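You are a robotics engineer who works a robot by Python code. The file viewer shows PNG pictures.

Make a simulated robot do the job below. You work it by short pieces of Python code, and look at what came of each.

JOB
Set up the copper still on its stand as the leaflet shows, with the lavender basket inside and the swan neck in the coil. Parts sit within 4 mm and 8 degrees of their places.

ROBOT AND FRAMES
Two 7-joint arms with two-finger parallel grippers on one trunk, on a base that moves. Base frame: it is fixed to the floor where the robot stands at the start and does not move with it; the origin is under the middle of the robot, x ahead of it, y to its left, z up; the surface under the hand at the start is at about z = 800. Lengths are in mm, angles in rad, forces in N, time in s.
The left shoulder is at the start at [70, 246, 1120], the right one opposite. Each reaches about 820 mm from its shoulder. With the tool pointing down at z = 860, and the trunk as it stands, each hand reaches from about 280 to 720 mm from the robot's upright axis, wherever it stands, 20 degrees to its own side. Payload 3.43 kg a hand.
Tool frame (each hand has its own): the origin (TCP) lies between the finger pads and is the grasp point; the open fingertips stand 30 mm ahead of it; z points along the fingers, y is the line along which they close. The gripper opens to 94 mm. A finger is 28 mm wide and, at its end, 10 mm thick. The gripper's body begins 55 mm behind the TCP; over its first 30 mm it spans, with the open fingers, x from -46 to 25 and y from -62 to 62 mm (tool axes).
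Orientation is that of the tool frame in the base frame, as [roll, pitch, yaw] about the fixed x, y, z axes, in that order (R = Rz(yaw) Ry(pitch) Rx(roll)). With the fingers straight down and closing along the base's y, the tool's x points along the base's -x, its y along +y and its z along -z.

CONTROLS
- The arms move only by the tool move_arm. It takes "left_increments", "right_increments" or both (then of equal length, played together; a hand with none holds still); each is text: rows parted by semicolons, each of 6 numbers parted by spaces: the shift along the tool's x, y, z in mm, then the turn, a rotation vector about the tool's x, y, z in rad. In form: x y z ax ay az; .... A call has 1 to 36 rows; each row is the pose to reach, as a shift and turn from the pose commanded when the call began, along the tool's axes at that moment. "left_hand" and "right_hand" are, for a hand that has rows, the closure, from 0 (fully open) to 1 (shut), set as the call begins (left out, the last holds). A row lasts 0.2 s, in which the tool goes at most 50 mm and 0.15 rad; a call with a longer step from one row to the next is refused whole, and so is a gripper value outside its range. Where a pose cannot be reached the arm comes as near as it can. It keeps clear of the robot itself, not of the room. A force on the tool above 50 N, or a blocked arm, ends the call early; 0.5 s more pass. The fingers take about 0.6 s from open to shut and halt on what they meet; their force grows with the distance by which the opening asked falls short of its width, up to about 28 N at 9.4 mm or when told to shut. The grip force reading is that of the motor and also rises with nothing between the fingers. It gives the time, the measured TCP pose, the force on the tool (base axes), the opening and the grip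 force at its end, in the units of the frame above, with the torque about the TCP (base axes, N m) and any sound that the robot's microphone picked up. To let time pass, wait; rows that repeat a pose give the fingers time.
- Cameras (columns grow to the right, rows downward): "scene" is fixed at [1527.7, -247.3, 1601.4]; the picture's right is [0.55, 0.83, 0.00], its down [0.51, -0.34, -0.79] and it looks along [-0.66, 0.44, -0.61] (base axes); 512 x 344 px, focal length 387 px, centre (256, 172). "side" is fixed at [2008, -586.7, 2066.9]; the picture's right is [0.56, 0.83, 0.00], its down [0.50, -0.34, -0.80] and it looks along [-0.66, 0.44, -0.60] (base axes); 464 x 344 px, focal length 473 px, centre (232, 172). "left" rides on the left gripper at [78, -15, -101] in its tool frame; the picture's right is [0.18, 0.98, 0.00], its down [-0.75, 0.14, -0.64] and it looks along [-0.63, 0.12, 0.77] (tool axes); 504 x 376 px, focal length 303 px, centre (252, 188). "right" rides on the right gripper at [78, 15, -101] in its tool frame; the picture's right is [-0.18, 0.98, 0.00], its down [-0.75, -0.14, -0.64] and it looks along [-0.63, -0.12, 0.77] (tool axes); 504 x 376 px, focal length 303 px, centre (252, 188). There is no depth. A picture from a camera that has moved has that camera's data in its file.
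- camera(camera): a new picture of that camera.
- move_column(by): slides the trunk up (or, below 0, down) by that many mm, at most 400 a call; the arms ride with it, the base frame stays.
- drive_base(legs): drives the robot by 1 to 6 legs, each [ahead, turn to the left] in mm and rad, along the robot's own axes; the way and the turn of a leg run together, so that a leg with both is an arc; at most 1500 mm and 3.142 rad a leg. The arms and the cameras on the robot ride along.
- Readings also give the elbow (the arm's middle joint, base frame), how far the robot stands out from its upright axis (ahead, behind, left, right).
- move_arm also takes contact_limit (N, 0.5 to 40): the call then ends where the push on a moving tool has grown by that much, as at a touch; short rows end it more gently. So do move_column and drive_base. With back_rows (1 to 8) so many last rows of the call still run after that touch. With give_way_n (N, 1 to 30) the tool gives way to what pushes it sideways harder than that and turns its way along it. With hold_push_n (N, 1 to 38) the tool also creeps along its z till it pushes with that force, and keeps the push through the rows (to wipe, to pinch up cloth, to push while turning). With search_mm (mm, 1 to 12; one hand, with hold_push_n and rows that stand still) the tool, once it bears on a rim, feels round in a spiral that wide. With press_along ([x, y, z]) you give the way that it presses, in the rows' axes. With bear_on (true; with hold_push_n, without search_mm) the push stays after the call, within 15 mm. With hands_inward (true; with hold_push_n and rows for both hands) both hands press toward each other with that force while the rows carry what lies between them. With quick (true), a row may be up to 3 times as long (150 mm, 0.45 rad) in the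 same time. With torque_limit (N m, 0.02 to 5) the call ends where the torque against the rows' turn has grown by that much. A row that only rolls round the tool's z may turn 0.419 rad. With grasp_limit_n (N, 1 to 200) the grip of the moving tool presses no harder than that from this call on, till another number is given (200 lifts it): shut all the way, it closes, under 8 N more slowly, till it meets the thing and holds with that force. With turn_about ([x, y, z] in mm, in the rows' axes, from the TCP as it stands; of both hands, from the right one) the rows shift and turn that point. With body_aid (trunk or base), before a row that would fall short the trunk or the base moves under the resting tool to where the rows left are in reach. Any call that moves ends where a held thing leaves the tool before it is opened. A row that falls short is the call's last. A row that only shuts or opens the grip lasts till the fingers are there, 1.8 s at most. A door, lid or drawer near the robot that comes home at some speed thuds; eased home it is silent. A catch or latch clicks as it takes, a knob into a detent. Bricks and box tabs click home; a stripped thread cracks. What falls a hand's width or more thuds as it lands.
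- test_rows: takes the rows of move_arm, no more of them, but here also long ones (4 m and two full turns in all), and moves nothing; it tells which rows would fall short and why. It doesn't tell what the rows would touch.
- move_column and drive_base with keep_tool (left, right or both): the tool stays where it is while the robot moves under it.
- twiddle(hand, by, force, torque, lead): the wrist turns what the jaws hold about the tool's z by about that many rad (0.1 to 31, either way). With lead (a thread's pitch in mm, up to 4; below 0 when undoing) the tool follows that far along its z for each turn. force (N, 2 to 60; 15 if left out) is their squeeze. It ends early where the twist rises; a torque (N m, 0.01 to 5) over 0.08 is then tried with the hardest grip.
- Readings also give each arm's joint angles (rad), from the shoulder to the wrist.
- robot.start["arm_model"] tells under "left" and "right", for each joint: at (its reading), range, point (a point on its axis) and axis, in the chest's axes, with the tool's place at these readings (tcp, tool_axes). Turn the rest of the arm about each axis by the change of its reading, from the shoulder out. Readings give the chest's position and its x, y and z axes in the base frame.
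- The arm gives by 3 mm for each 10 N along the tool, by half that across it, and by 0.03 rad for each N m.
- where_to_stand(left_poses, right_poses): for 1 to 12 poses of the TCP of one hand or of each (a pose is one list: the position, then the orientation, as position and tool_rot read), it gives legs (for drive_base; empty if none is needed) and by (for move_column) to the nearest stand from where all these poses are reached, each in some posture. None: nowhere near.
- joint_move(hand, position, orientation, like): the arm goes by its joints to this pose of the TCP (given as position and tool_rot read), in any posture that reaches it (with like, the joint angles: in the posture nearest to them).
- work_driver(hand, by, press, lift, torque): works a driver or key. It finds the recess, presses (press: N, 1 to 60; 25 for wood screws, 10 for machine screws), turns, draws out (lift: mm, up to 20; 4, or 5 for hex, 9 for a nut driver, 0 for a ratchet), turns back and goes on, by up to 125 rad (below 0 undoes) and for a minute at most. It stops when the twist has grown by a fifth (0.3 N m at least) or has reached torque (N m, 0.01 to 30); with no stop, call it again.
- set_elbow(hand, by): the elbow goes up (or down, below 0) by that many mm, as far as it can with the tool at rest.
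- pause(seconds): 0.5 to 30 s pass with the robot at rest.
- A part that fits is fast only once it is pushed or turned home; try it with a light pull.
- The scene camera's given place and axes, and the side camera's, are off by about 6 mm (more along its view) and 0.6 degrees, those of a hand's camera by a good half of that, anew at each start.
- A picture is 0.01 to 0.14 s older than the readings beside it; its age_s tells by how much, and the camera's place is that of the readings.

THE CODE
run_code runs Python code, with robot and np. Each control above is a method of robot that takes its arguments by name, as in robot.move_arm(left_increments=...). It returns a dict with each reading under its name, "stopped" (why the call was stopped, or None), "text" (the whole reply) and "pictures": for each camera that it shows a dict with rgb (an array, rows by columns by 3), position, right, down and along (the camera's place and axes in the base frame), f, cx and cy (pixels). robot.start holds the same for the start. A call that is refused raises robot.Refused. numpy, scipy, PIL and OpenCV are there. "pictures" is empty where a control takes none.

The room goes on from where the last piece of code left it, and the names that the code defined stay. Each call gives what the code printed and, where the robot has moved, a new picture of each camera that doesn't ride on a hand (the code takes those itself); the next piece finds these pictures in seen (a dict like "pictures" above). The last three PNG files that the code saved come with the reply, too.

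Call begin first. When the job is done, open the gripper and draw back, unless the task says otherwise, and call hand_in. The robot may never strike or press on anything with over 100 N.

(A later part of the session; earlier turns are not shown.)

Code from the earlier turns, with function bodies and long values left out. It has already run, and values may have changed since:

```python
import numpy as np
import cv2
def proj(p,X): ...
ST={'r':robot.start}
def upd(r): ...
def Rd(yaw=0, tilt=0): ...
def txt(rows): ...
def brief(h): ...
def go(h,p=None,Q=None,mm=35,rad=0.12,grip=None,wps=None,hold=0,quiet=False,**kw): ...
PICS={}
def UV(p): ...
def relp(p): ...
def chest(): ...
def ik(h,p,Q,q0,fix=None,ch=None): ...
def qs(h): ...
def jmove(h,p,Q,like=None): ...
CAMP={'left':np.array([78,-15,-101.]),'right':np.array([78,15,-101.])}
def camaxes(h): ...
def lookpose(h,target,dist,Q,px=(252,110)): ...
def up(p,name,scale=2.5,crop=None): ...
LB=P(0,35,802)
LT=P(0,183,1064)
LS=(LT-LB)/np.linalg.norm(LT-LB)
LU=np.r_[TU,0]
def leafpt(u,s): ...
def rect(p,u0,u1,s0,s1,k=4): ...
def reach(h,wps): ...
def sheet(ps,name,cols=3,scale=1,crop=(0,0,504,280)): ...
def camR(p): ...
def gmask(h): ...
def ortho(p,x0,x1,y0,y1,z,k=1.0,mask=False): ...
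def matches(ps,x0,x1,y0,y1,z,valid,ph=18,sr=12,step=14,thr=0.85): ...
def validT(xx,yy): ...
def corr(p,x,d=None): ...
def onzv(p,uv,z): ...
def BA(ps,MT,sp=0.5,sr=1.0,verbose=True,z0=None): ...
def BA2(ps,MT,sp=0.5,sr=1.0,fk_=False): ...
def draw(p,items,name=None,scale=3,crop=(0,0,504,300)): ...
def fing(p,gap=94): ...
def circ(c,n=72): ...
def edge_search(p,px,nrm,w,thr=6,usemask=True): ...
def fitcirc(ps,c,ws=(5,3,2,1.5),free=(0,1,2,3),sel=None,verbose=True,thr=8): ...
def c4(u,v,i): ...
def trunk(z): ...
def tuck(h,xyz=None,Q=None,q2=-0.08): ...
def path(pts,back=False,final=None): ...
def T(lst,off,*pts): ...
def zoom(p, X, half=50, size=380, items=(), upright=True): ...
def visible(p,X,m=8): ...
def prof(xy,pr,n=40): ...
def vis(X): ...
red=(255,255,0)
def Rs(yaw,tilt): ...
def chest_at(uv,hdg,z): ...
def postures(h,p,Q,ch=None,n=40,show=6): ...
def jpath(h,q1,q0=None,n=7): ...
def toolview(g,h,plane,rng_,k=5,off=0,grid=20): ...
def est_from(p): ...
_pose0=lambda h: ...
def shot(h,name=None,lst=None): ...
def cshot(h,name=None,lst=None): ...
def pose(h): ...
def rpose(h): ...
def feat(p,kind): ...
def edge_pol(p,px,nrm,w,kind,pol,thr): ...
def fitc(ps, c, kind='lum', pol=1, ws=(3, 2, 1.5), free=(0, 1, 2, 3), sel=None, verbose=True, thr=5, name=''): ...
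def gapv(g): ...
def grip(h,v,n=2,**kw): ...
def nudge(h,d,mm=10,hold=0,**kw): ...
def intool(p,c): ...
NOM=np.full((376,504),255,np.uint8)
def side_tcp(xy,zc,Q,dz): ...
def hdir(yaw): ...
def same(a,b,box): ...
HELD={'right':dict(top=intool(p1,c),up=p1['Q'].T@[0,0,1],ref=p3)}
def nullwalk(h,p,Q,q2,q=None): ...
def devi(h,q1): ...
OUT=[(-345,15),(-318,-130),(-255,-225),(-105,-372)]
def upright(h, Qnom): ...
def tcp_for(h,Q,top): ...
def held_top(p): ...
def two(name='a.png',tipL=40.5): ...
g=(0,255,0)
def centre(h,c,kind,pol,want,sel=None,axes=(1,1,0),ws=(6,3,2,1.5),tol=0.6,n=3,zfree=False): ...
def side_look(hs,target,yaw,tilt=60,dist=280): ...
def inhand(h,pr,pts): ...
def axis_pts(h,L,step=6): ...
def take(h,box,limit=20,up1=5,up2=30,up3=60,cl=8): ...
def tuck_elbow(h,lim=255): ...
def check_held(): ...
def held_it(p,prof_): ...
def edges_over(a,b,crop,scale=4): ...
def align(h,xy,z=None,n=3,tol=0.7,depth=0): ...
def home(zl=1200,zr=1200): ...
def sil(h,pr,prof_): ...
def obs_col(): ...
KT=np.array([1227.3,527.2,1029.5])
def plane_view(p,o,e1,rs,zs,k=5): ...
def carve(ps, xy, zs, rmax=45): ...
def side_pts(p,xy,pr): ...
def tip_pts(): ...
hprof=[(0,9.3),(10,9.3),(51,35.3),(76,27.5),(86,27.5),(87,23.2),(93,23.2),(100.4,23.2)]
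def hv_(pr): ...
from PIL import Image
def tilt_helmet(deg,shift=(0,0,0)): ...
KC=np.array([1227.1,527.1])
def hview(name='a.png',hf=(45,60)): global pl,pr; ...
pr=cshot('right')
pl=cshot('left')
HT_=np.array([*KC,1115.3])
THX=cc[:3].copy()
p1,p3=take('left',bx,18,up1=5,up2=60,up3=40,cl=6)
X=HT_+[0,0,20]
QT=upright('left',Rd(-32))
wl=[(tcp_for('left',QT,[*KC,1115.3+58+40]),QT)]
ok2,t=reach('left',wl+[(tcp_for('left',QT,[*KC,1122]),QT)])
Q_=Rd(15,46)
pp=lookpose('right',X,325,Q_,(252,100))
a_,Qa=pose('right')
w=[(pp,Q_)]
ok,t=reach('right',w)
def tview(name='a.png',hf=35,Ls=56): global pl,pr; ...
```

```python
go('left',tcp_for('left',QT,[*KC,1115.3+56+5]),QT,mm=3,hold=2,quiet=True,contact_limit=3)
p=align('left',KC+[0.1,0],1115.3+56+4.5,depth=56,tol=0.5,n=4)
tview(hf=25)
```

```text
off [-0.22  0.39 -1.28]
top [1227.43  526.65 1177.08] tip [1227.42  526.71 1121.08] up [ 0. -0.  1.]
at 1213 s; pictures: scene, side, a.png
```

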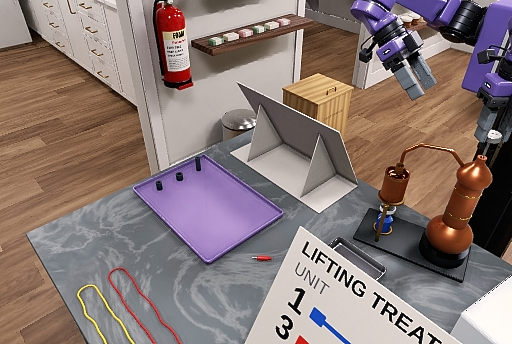

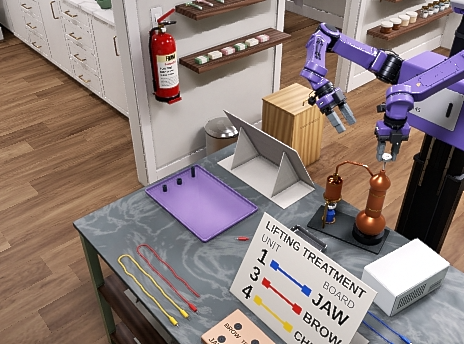

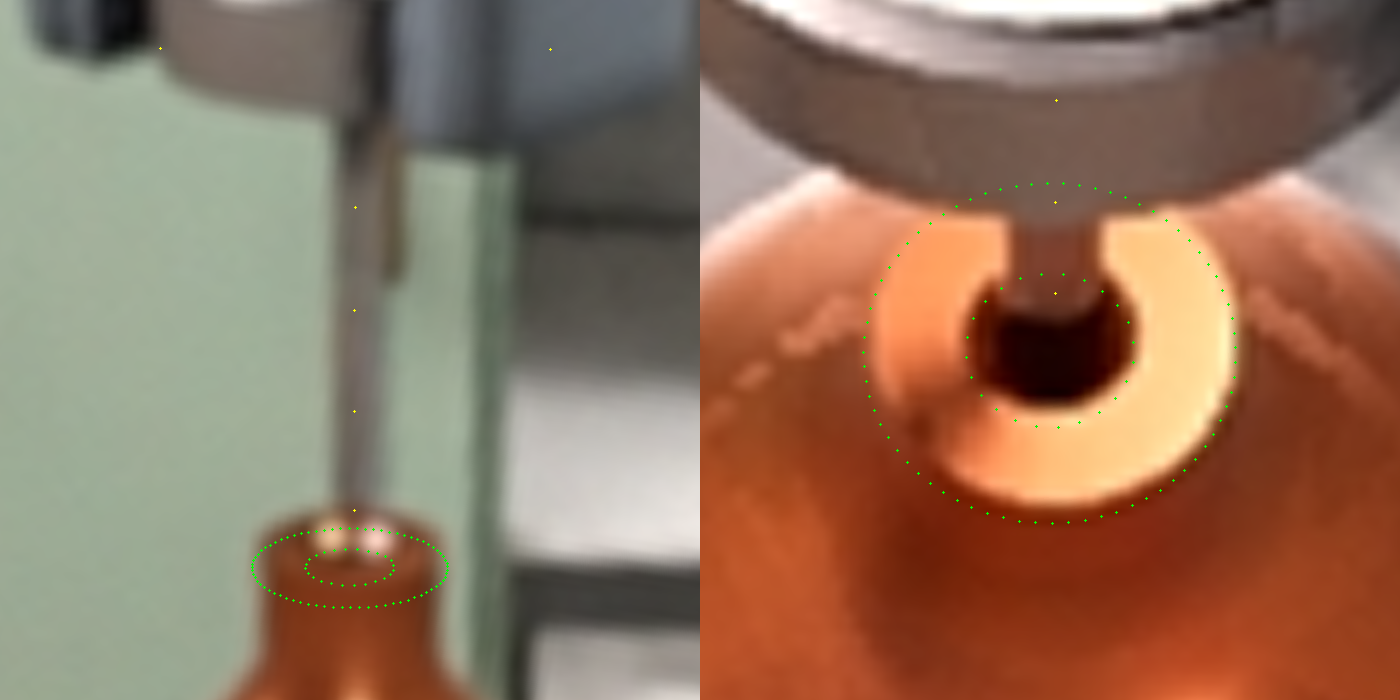

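```python
KQ=KC+np.array([0.2,0.3])
r=go('left',tcp_for('left',QT,[*KQ,1160]),QT,mm=0.7,hold=1,contact_limit=2.5)
tview(hf=25)
```

```text
left t 1218.3 p [1227.1, 528.0, 1175.1] rot [-3.139, 0.006, 2.585] F [-1.4, -1.1, 0.8] T [-0.07, 0.04, -0.02] gap 34.8 gf 16.5 stopped None
  >> ["left joints allow a turn about the tool's z of: [6.283, -0.873]", 'stops so far: 4']
top [1227.09  527.61 1160.13] tip [1226.98  527.48 1104.13] up [0. 0. 1.]
at 1218 s; pictures: scene, side, a.png
```

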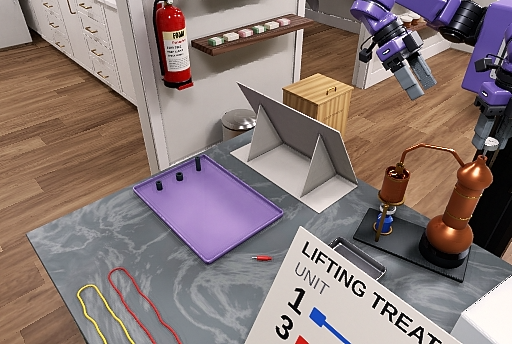

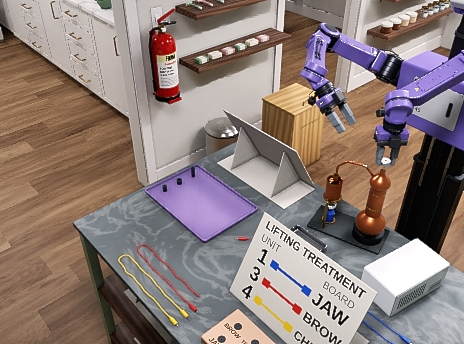

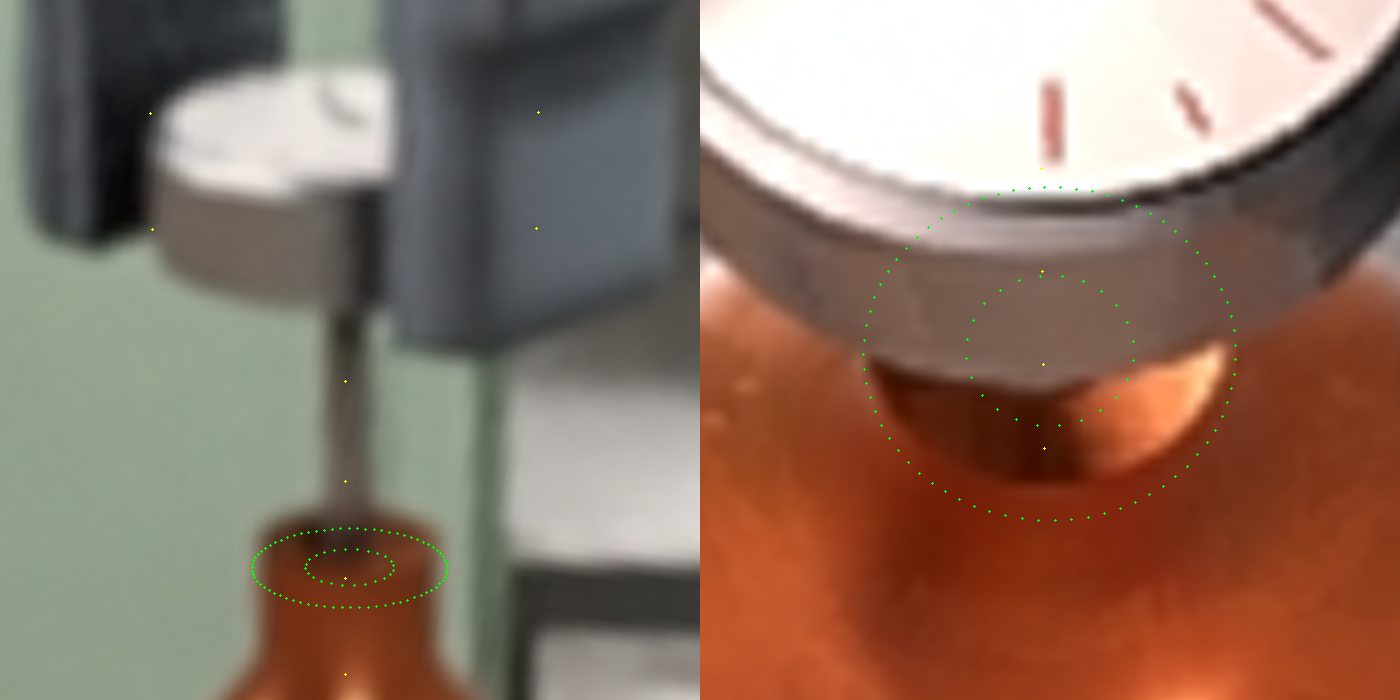

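```python
r=go('left',tcp_for('left',QT,[*(KQ+[0.3,-0.2]),1135]),QT,mm=1.0,hold=1,contact_limit=3)
print(held_top(cshot('left')))
if not r['stopped']:
    r=go('left',tcp_for('left',QT,[*(KQ+[0.3,-0.2]),1121]),QT,mm=0.6,hold=1,contact_limit=2.5)
tview(hf=35)
```

```text
left t 1221.2 p [1227.8, 528.3, 1165.1] rot [-3.14, 0.006, 2.585] F [-0.5, -1.6, -1.5] T [-0.07, 0.01, -0.02] gap 34.8 gf 16.8 stopped stopped in row 12 (left hand): the force on the tool changed by as much as was asked; the commanded pose now lies on the row's line, as far along as the tool got
  >> ["left joints allow a turn about the tool's z of: [6.283, -0.698]", 'stops so far: 4', "stopped in row 12 (left hand): the force on the tool changed by as much as was asked; the commanded pose now lies on the row's line, as far along as the tool got"]
[1227.48  527.67 1150.9 ]
top [1227.48  527.67 1150.9 ] tip [1227.49  527.64 1094.9 ] up [-0.  0.  1.]
at 1221 s; pictures: scene, side, a.png
```

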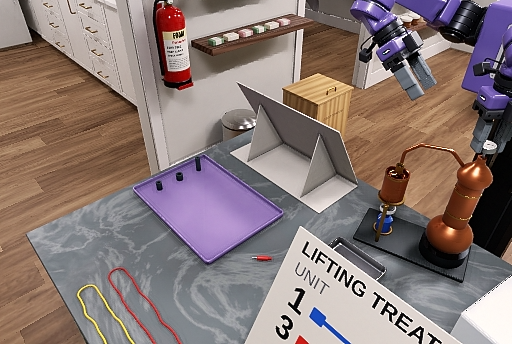

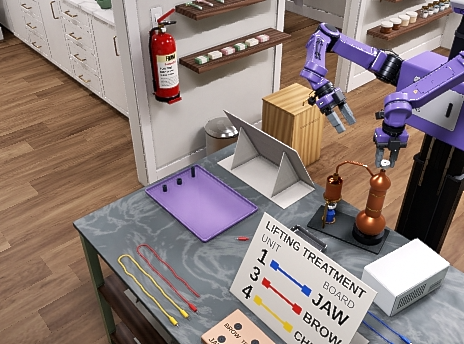

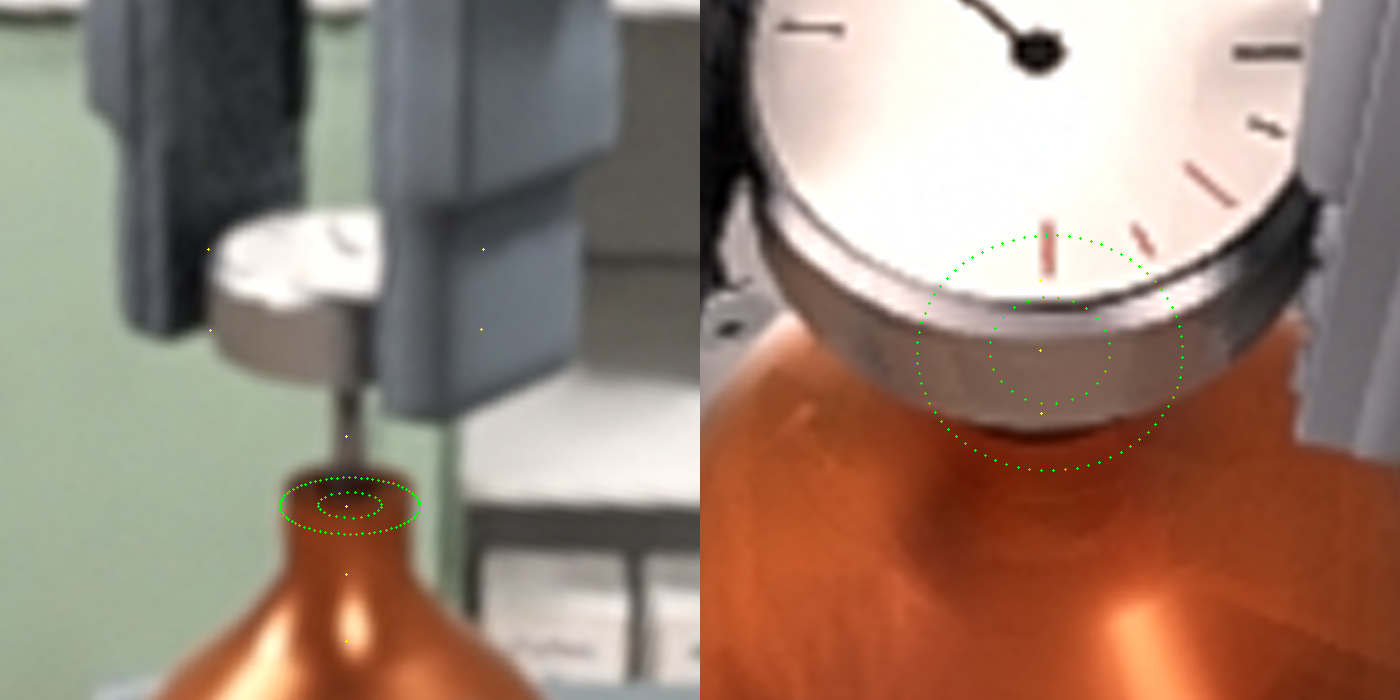

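```python
r=upd(robot.pause(seconds=1.5)); print(r['left_ft_force'],r['left_wrist_torque'])
pl=cshot('left'); pl['mask']=NOM; pr=cshot('right')
its=[(circ([*KC,1115.3-51,35.3]),g),(circ([*KC,1115.3,9.3]),g),(circ([*KT,28.5]),red)]
pr['other']=pose('left')
e=np.cross([0,0,1.],HT_-pr['position']); e/=np.linalg.norm(e)
sl=np.array([HT_-[0,0,d]+s*r_*e for d,r_ in hprof for s in (-1,1)])
sheet([zoom(pr,HT_-[0,0,45],80,700,[(sl,g)]),zoom(pl,HT_-[0,0,30],60,700,its)],'a.png',2)
```

```text
[-0.5, -0.6, -2.3] [-0.03, 0.01, -0.01]
at 1223 s; pictures: scene, side, a.png
```

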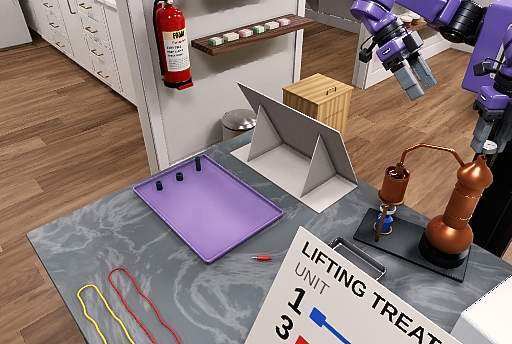

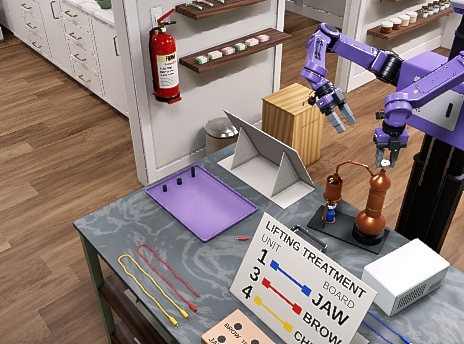

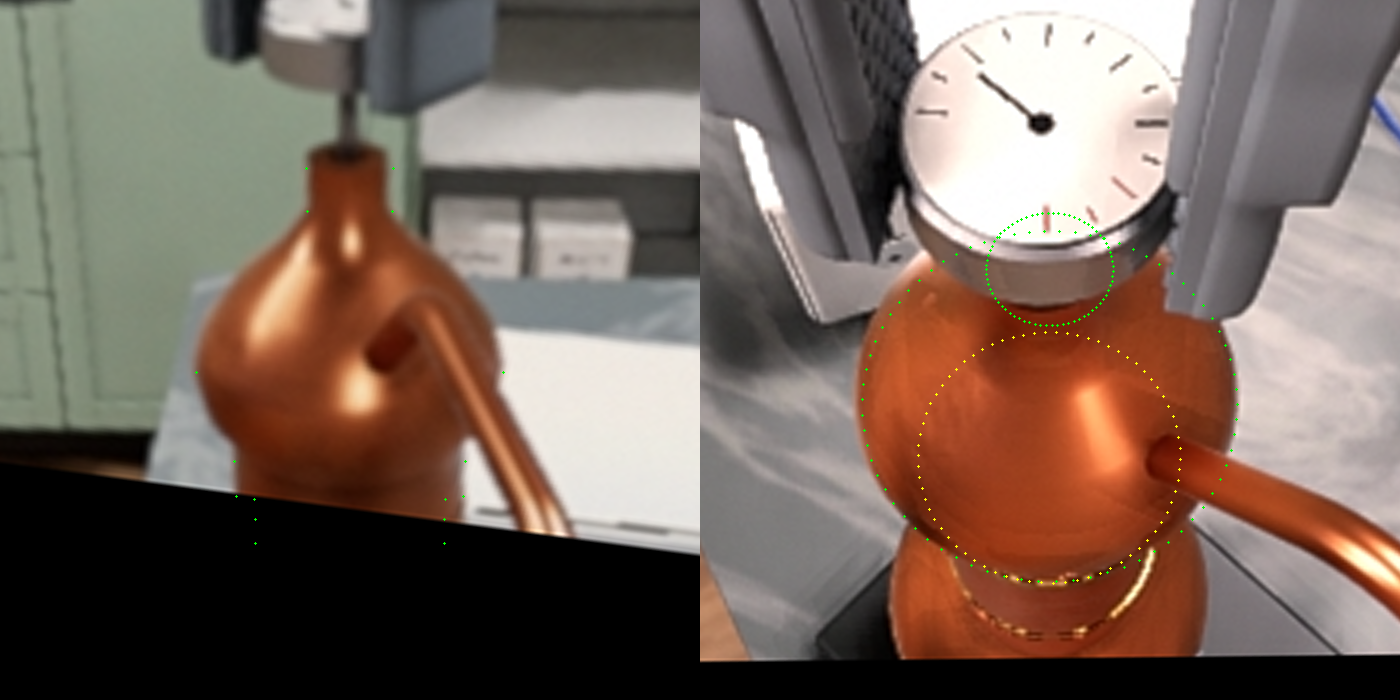

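```python
a_,Qa=pose('left'); d=Qa.T@np.array([0.3,-1.0,-2.0])
r=upd(robot.move_arm(left_increments=txt([np.r_[d*k/3,0,0,0] for k in (1,2,3,3,3,3,3)]),contact_limit=5)); brief('left')
r=upd(robot.pause(seconds=1.0)); print(r['left_ft_force'],r['left_wrist_torque'])
tview(hf=35)
```

```text
left t 1224.2 p [1228.0, 528.1, 1165.0] rot [-3.14, 0.004, 2.585] F [-0.2, 1.3, 2.0] T [0.01, 0.1, 0.01] gap 34.8 gf 16.8 stopped None
  >> ["left joints allow a turn about the tool's z of: [6.283, -0.698]", 'stops so far: 4']
[-1.6, 0.6, 2.5] [0.03, 0.08, 0.01]
top [1227.78  527.5  1150.85] tip [1227.69  527.49 1094.85] up [0. 0. 1.]
at 1225 s; pictures: scene, side, a.png
```

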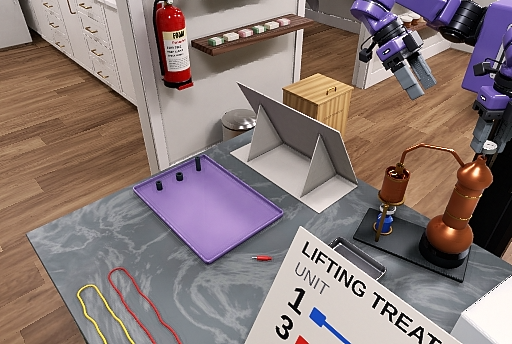

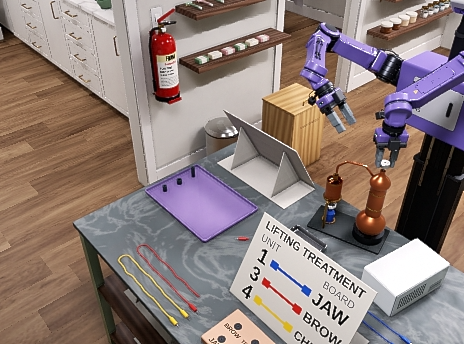

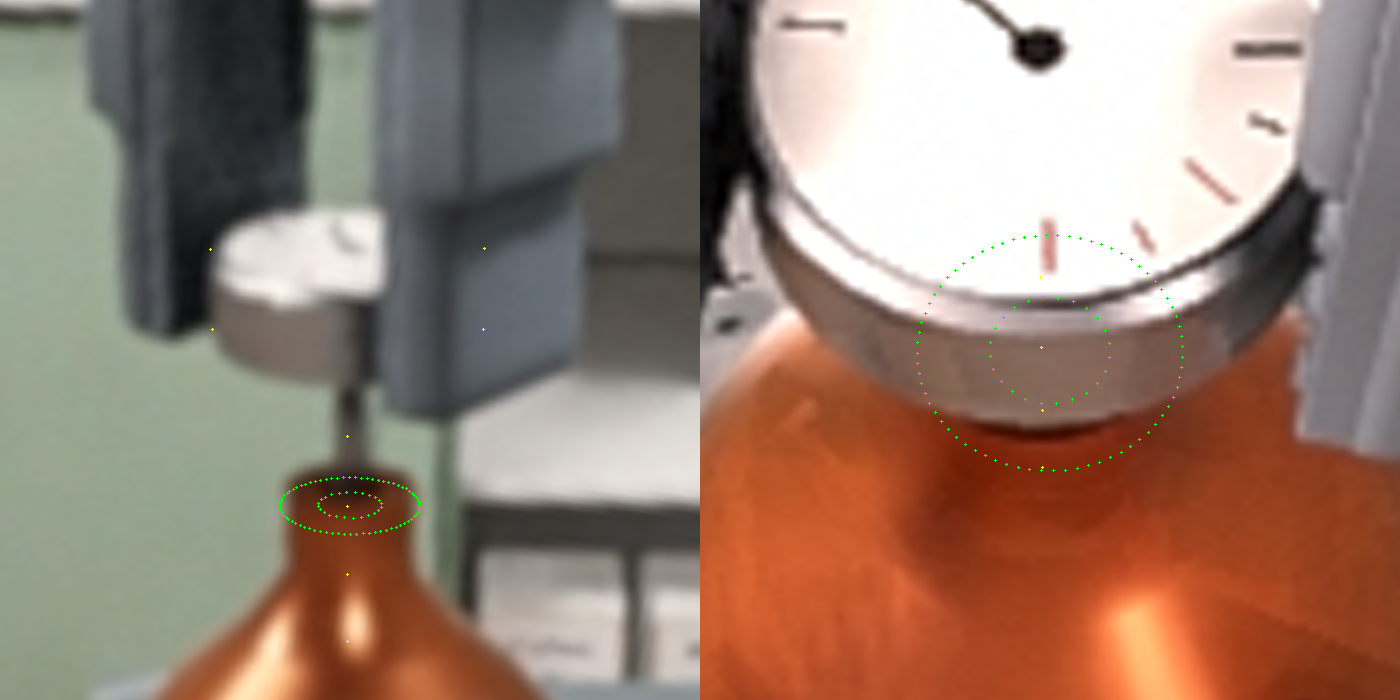

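```python
def small(h,dw,n=3,hold=3,rot=(0,0,0),**kw):
    a_,Qa=pose(h); d=Qa.T@np.array(dw,float); w=Qa.T@np.array(rot,float)
    r=upd(robot.move_arm(**{h+'_increments':txt([np.r_[d*min(k,n)/n,w*min(k,n)/n] for k in range(1,n+hold+1)])},**kw)); st=r['stopped']
    r=upd(robot.pause(seconds=1.0)); p=cshot(h)
    print('F',r[h+'_ft_force'],'T',r[h+'_wrist_torque'],'gap',r[h+'_finger_gap'],r[h+'_grasp_force'],'top',held_top(p),'stop' if st else '')
    return st
small('left',[-0.4,0.2,0.8])
grip('left',1.0,n=4,grasp_limit_n=3)
small('left',[0,0,0],n=1,hold=0)
tview(hf=35)
```

```text
F [-1.4, -0.2, 3.1] T [-0.02, 0.09, 0.04] gap 34.8 16.7 top [1227.8   527.49 1150.86] 
left t 1228.4 p [1228.0, 528.1, 1165.0] rot [-3.139, 0.004, 2.576] F [0.1, 0.9, 2.3] T [-0.01, -0.02, -0.02] gap 35.3 gf 4.2 stopped None
  >> ["left joints allow a turn about the tool's z of: [6.283, -0.698]", 'stops so far: 4']
F [-0.4, 0.1, 3.1] T [0.02, 0.02, 0.03] gap 35.3 5.0 top [1227.8   527.47 1150.81] 
top [1227.8   527.47 1150.81] tip [1227.74  527.44 1094.81] up [0. 0. 1.]
at 1230 s; pictures: scene, side, a.png
```

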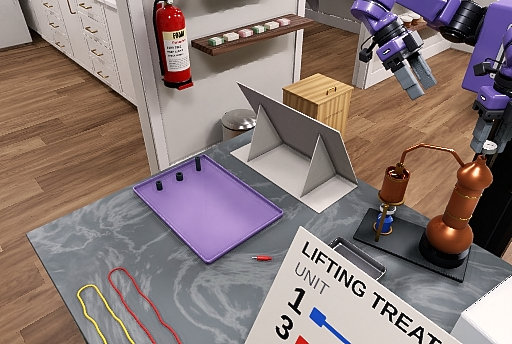

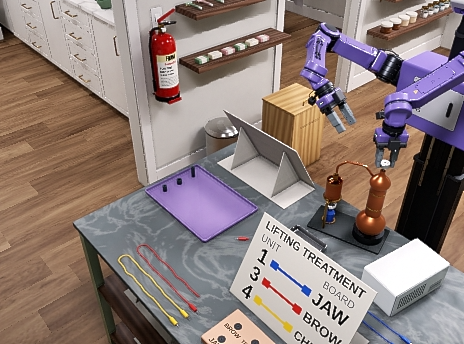

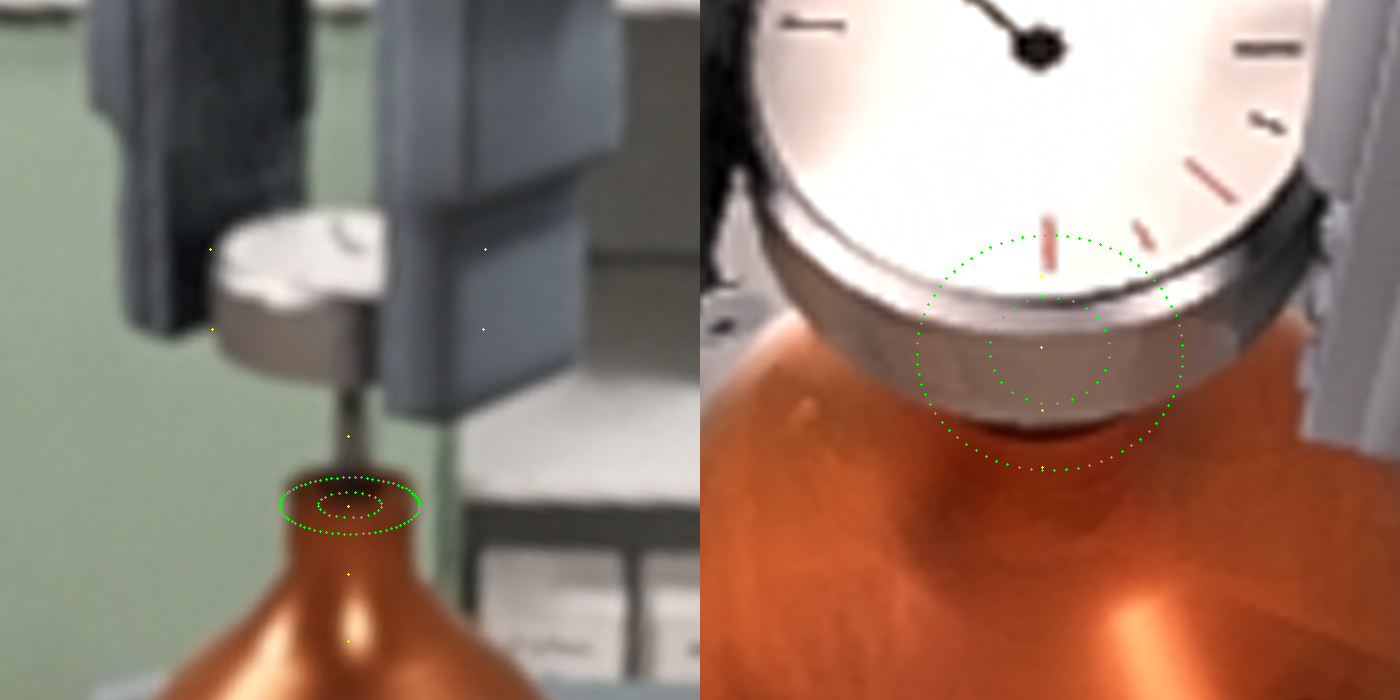

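```python
a_,Qa=pose('left')
N=20; rows=[np.r_[Qa.T@np.array([0,0,-6.0*k/N]),0,0,0.08*np.sin(2*np.pi*k/10)] for k in range(1,N+1)]; rows+=[rows[-1]]*2
r=upd(robot.move_arm(left_increments=txt(rows),contact_limit=4)); brief('left')
small('left',[0,0,0],n=1,hold=0)
tview(hf=35)
```

```text
left t 1234.3 p [1225.8, 528.7, 1160.8] rot [-3.135, 0.009, 2.581] F [-0.5, 0.5, 4.4] T [-0.01, -0.04, 0.01] gap 35.3 gf 4.5 stopped None
  >> ["left joints allow a turn about the tool's z of: [6.283, -0.698]", 'stops so far: 4']
F [0.1, -0.7, 4.2] T [0.0, -0.03, -0.02] gap 35.3 4.3 top [1226.4   528.58 1146.63] 
top [1226.4   528.58 1146.63] tip [1226.42  528.18 1090.63] up [-0.    0.01  1.  ]
at 1236 s; pictures: scene, side, a.png
```

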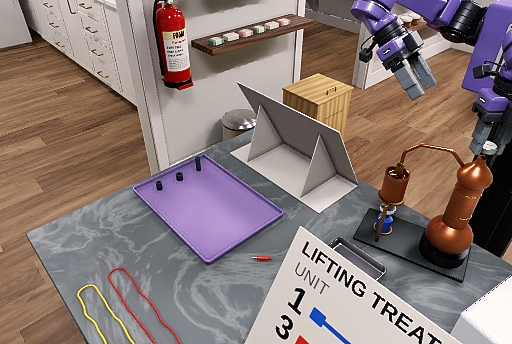

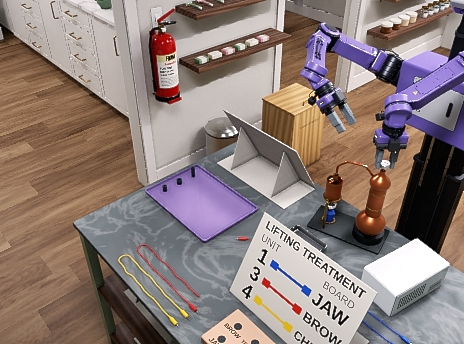

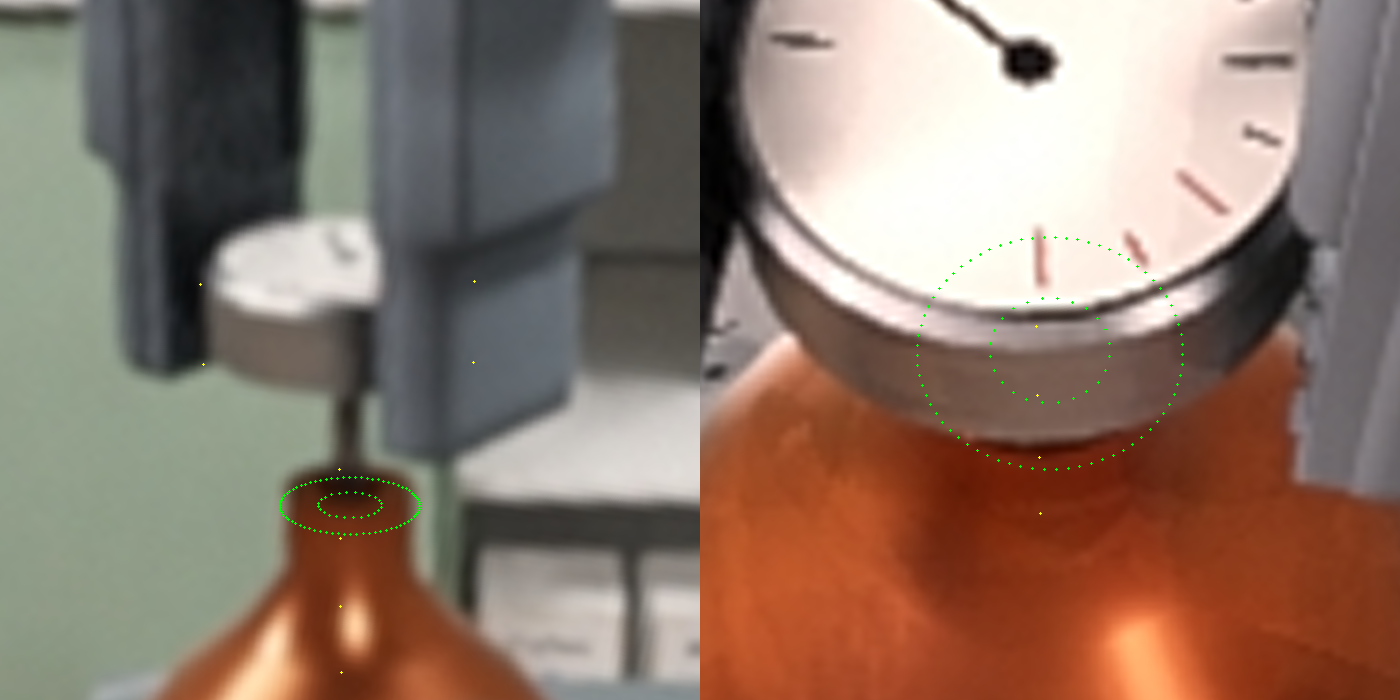

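```python
print(LB,LT,LS,LU)
zz=np.arange(815,865,5.); print(np.c_[zz,proj(p3,np.array([[*THX[:2],z] for z in zz]))])
ims=[]
for k in ('leaf335_55','leaf230_55'):
    im=np.asarray(PICS[k]['rgb']); print(k,im.shape); ims.append(cv2.resize(im,None,fx=1.6,fy=1.6,interpolation=cv2.INTER_CUBIC))
sheet(ims,'c.png',2)
im=np.array(Image.open('row2.png').convert('RGB')); print(im.shape)
f=im.shape[1]/1584
def cr(x0,y0,x1,y1,s): return cv2.resize((255*np.clip(im[int(y0*f):int(y1*f),int(x0*f):int(x1*f)]/190.,0,1)**0.8).astype(np.uint8),(800,800),interpolation=cv2.INTER_CUBIC)
sheet([cr(880,30,1060,210,4),cr(500,115,730,345,4)],'d.png',2)
```

```text
[413.87 485.34 802.  ] [ 434.47  338.78 1064.  ] [ 0.07 -0.49  0.87] [0.99 0.14 0.  ]
[[815.   254.65  52.7 ]
 [820.   254.67  54.49]
 [825.   254.7   56.34]
 [830.   254.72  58.24]
 [835.   254.75  60.21]
 [840.   254.78  62.23]
 [845.   254.81  64.33]
 [850.   254.84  66.49]
 [855.   254.87  68.73]
 [860.   254.9   71.04]]
leaf335_55 (376, 504, 3)
leaf230_55 (376, 504, 3)
(360, 1584, 3)
at 1236 s; pictures: c.png, d.png
```

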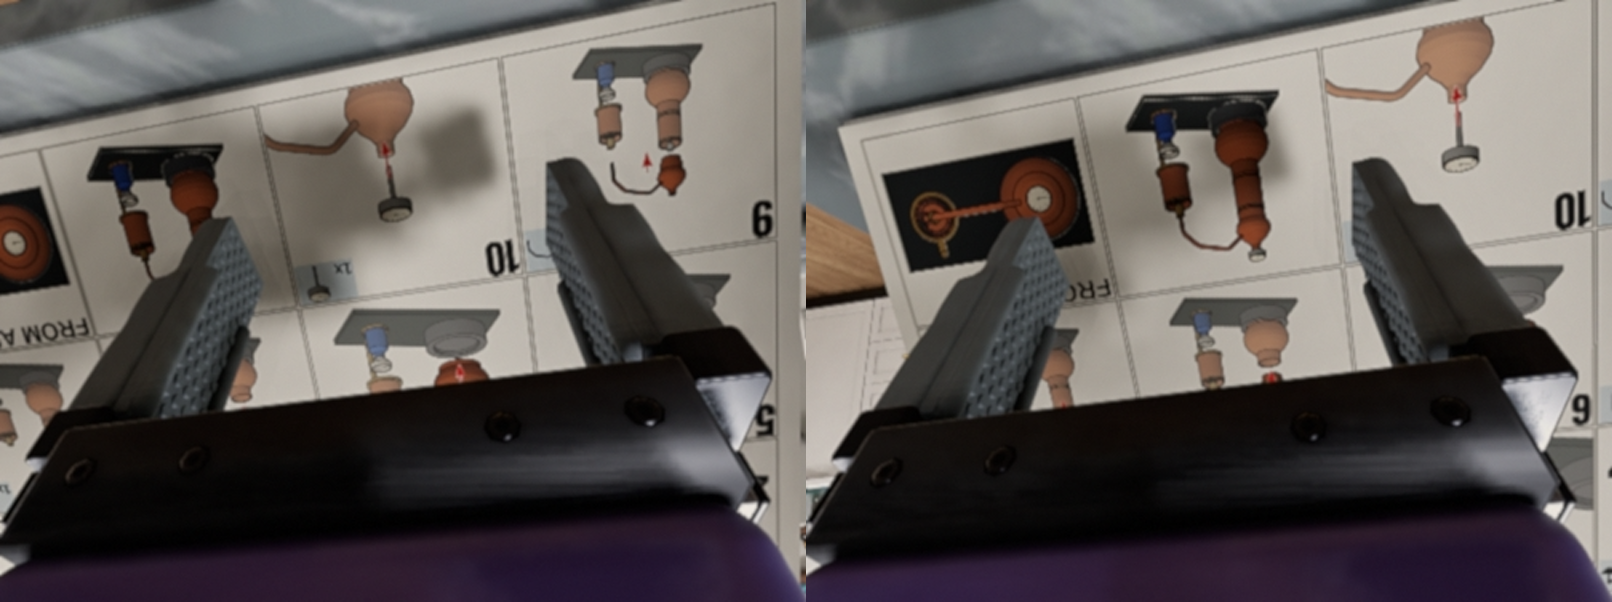

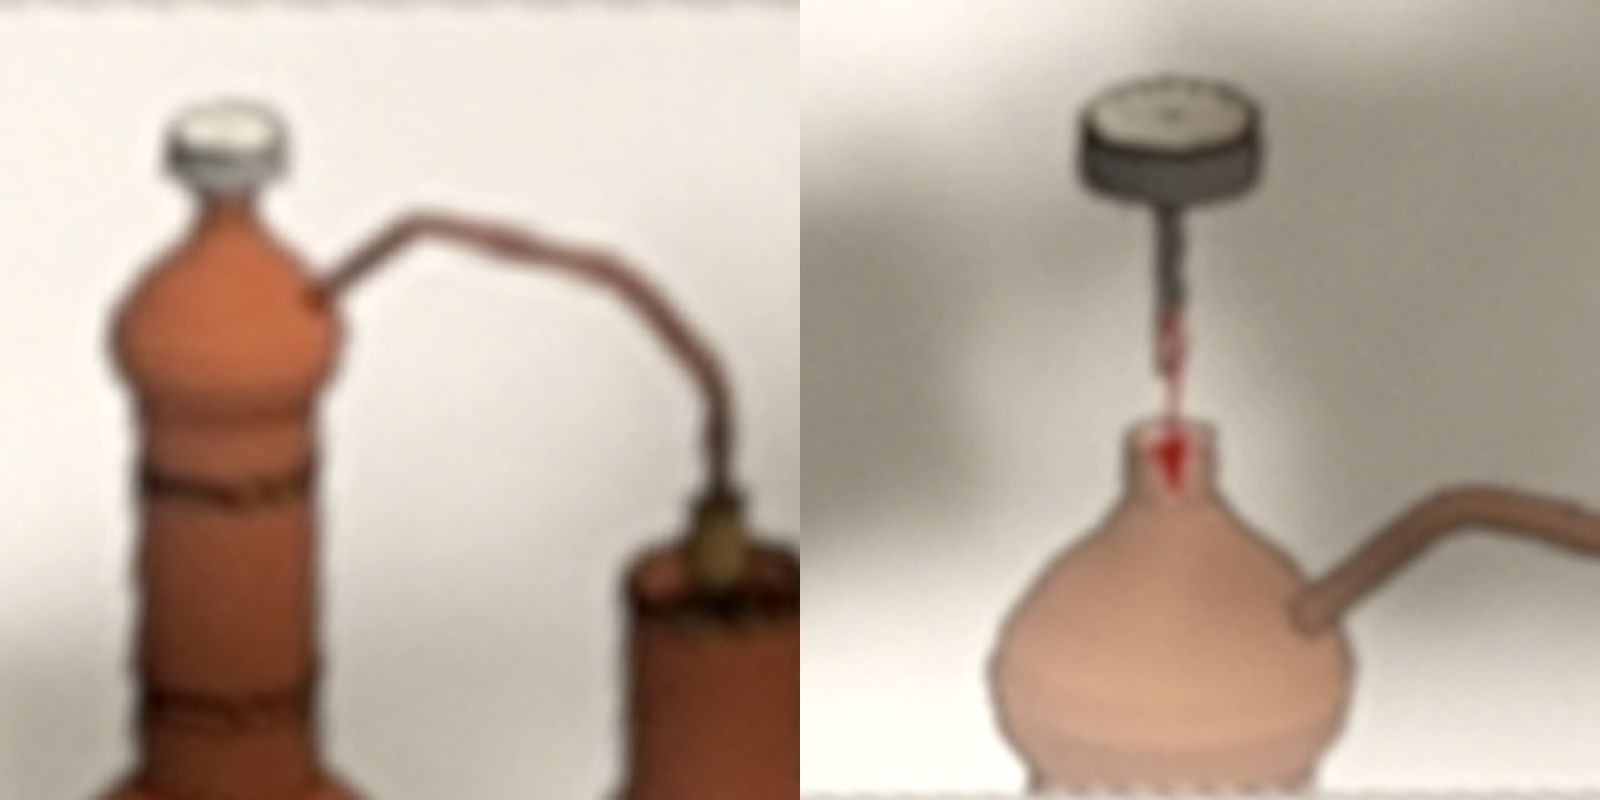

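```python
grip('left',gapv(41),n=4)
small('left',[0,0,0],n=1,hold=0)
tview(hf=35)
```

```text
left t 1237.2 p [1225.7, 528.4, 1160.7] rot [-3.136, 0.008, 2.58] F [0.4, -0.4, -0.8] T [-0.04, -0.03, -0.04] gap 41.4 gf 0.1 stopped None
  >> ["left joints allow a turn about the tool's z of: [6.283, -0.698]", 'stops so far: 4']
F [0.1, -0.2, 0.5] T [-0.02, -0.01, -0.04] gap 41.4 0.0 top [1226.3   528.21 1146.49] 
top [1226.3   528.21 1146.49] tip [1226.32  527.9  1090.49] up [-0.    0.01  1.  ]
at 1239 s; pictures: scene, side, a.png
```

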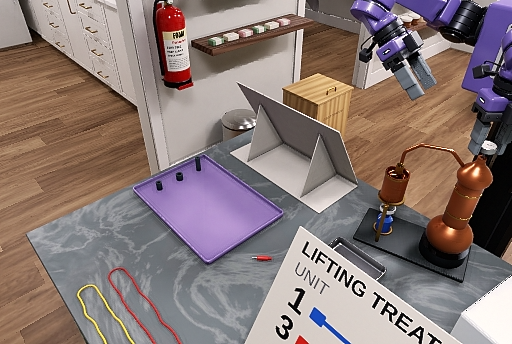

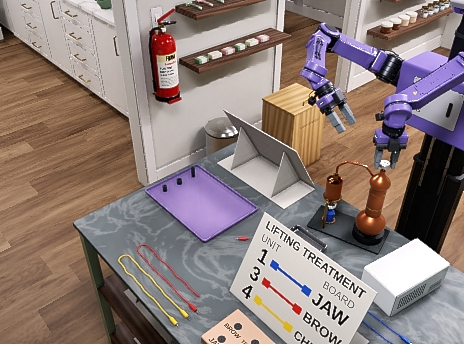

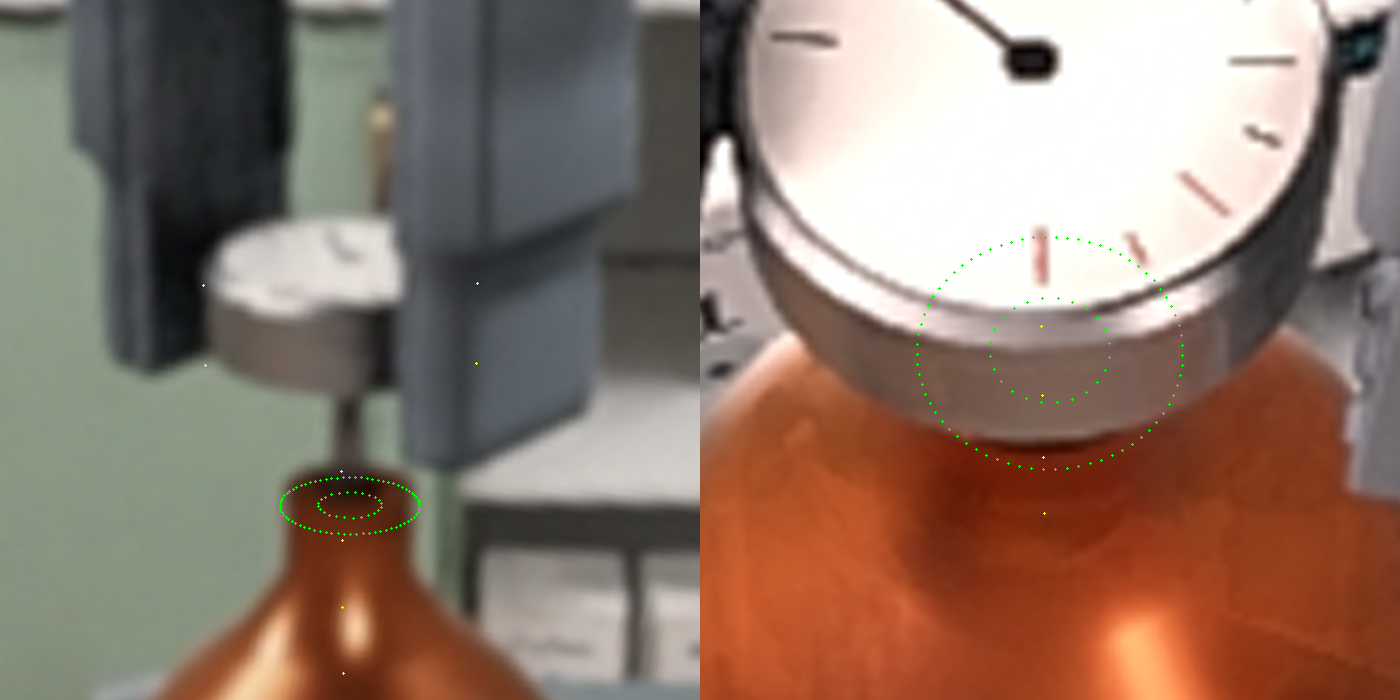

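```python
X=HT_+[0,0,12]; Q_=Rd(5,64); pp=lookpose('right',X,300,Q_,(252,100)); print(pp,pp+Q_@[0,0,30],pp+Q_@CAMP['right'],UV(pp+Q_@CAMP['right']))
w=[(pp,Q_)]; ok,t=reach('right',w); print(ok,t[:300])
if ok:
    go('right',wps=w,mm=10,rad=0.04,hold=2); print(relp(ST['r']['right_elbow']),UV(np.array(ST['r']['right_elbow'])))
    pr=cshot('right')
    e=np.cross([0,0,1.],HT_-pr['position']); e/=np.linalg.norm(e)
    sc=np.array([HT_+[0,0,d]-e*22 for d in range(0,41,5)])
    Image.fromarray(zoom(pr,HT_+[0,0,12],40,800,[(sc,red),(circ([*HT_,9.3]),g)])).save('a.png')
```

```text
[1053.92  519.02 1166.56] [1080.78  521.37 1153.41] [ 927.43  523.17 1140.79] [513.82  69.02]
True every row is in reach
right t 1241.7 p [1052.5, 517.8, 1165.3] rot [3.138, 1.113, -3.057] F [0.1, 0.7, -0.6] T [0.0, -0.04, 0.01] gap 60.3 gf 0.0 stopped None
  >> ["right joints allow a turn about the tool's z of: [4.887, -2.094]", 'stops so far: 4']
[ 210.41 -491.52 1301.1 ] [ 268.52 -186.14]
at 1242 s; pictures: scene, side, a.png
```

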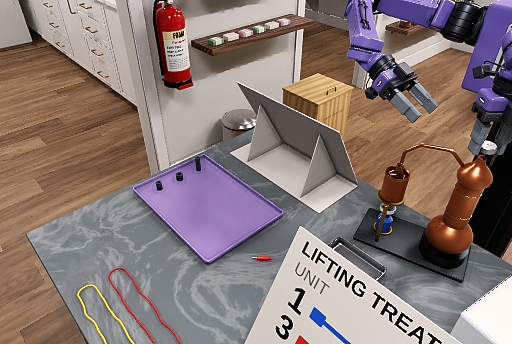

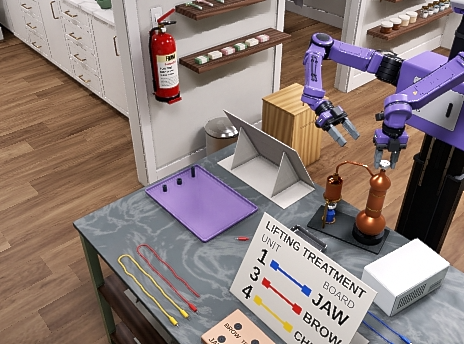

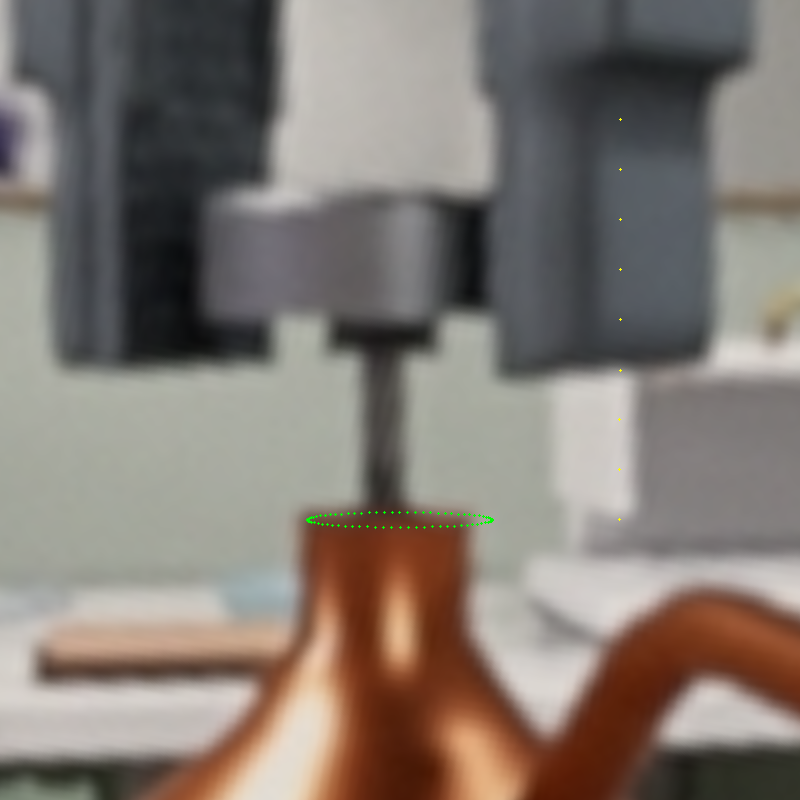

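```python
pl=cshot('left'); pl['mask']=NOM
c=fitc([pl],[*KC,1149.5,17.0],'lum',-1,free=(0,1,2),ws=(5,3,1.5)); print(c,intool(pl,c))
c2=fitc([pl],[*KC,1149.0,17.0],'lum',-1,free=(0,1),ws=(5,3,1.5)); print(c2,intool(pl,c2))
draw(pl,[(circ(c),g)],'a.png',4,(170,70,340,240))
```

```text
circle [1230.62  526.76 1144.4    17.  ] n 69 med 0.14
[1230.62  526.76 1144.4    17.  ] [-4.88  0.69 16.88]
 circle [1226.33  528.11 1149.     17.  ] n 47 med 0.66
[1226.33  528.11 1149.     17.  ] [-0.57 -0.48 12.24]
at 1242 s; pictures: a.png
```

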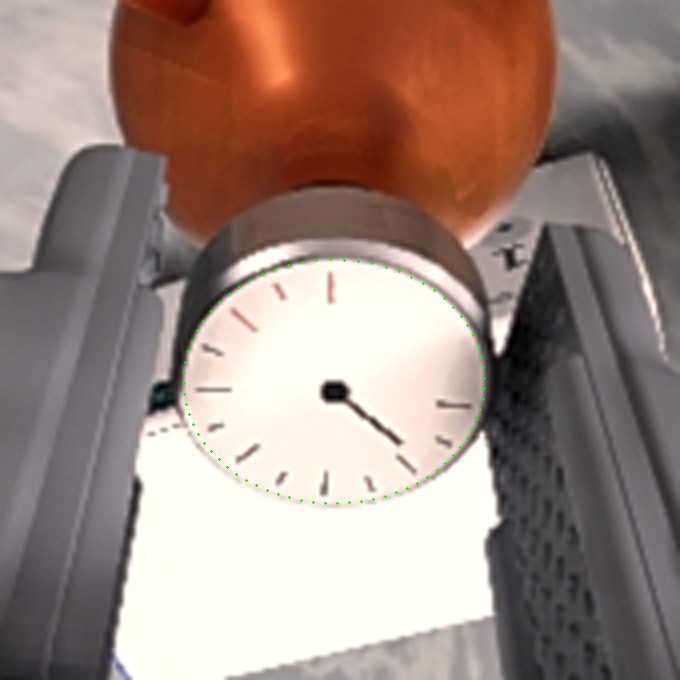

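```python
HELD['left']['top']=np.array([-0.8,0.0,12.8])
grip('left',1.0,n=7,grasp_limit_n=25)
def sview(name='a.png'):
    global pr
    pr=cshot('right'); im=zoom(pr,HT_+[0,0,12],40,600,[(sc,red),(circ([*HT_,9.3]),g)])
    if name: Image.fromarray(im).save(name)
    return im
small('left',[0,0,0],n=1,hold=0)
i0=sview(None)
small('left',[0,0,-5],n=12,hold=2,contact_limit=8)
sheet([i0,sview(None)],'a.png',2)
```

```text
left t 1243.4 p [1225.5, 528.2, 1160.7] rot [-3.136, 0.008, 2.58] F [-0.5, -0.6, 0.1] T [0.01, -0.02, 0.01] gap 34.7 gf 24.5 stopped None
  >> ["left joints allow a turn about the tool's z of: [6.283, -0.698]", 'stops so far: 4']
F [0.2, 0.5, 0.0] T [-0.04, -0.01, 0.03] gap 34.7 25.0 top [1228.13  527.49 1147.81] 
F [-0.4, 1.2, 5.7] T [0.03, 0.0, 0.01] gap 34.7 25.1 top [1227.86  527.43 1143.74]
at 1249 s; pictures: scene, side, a.png
```

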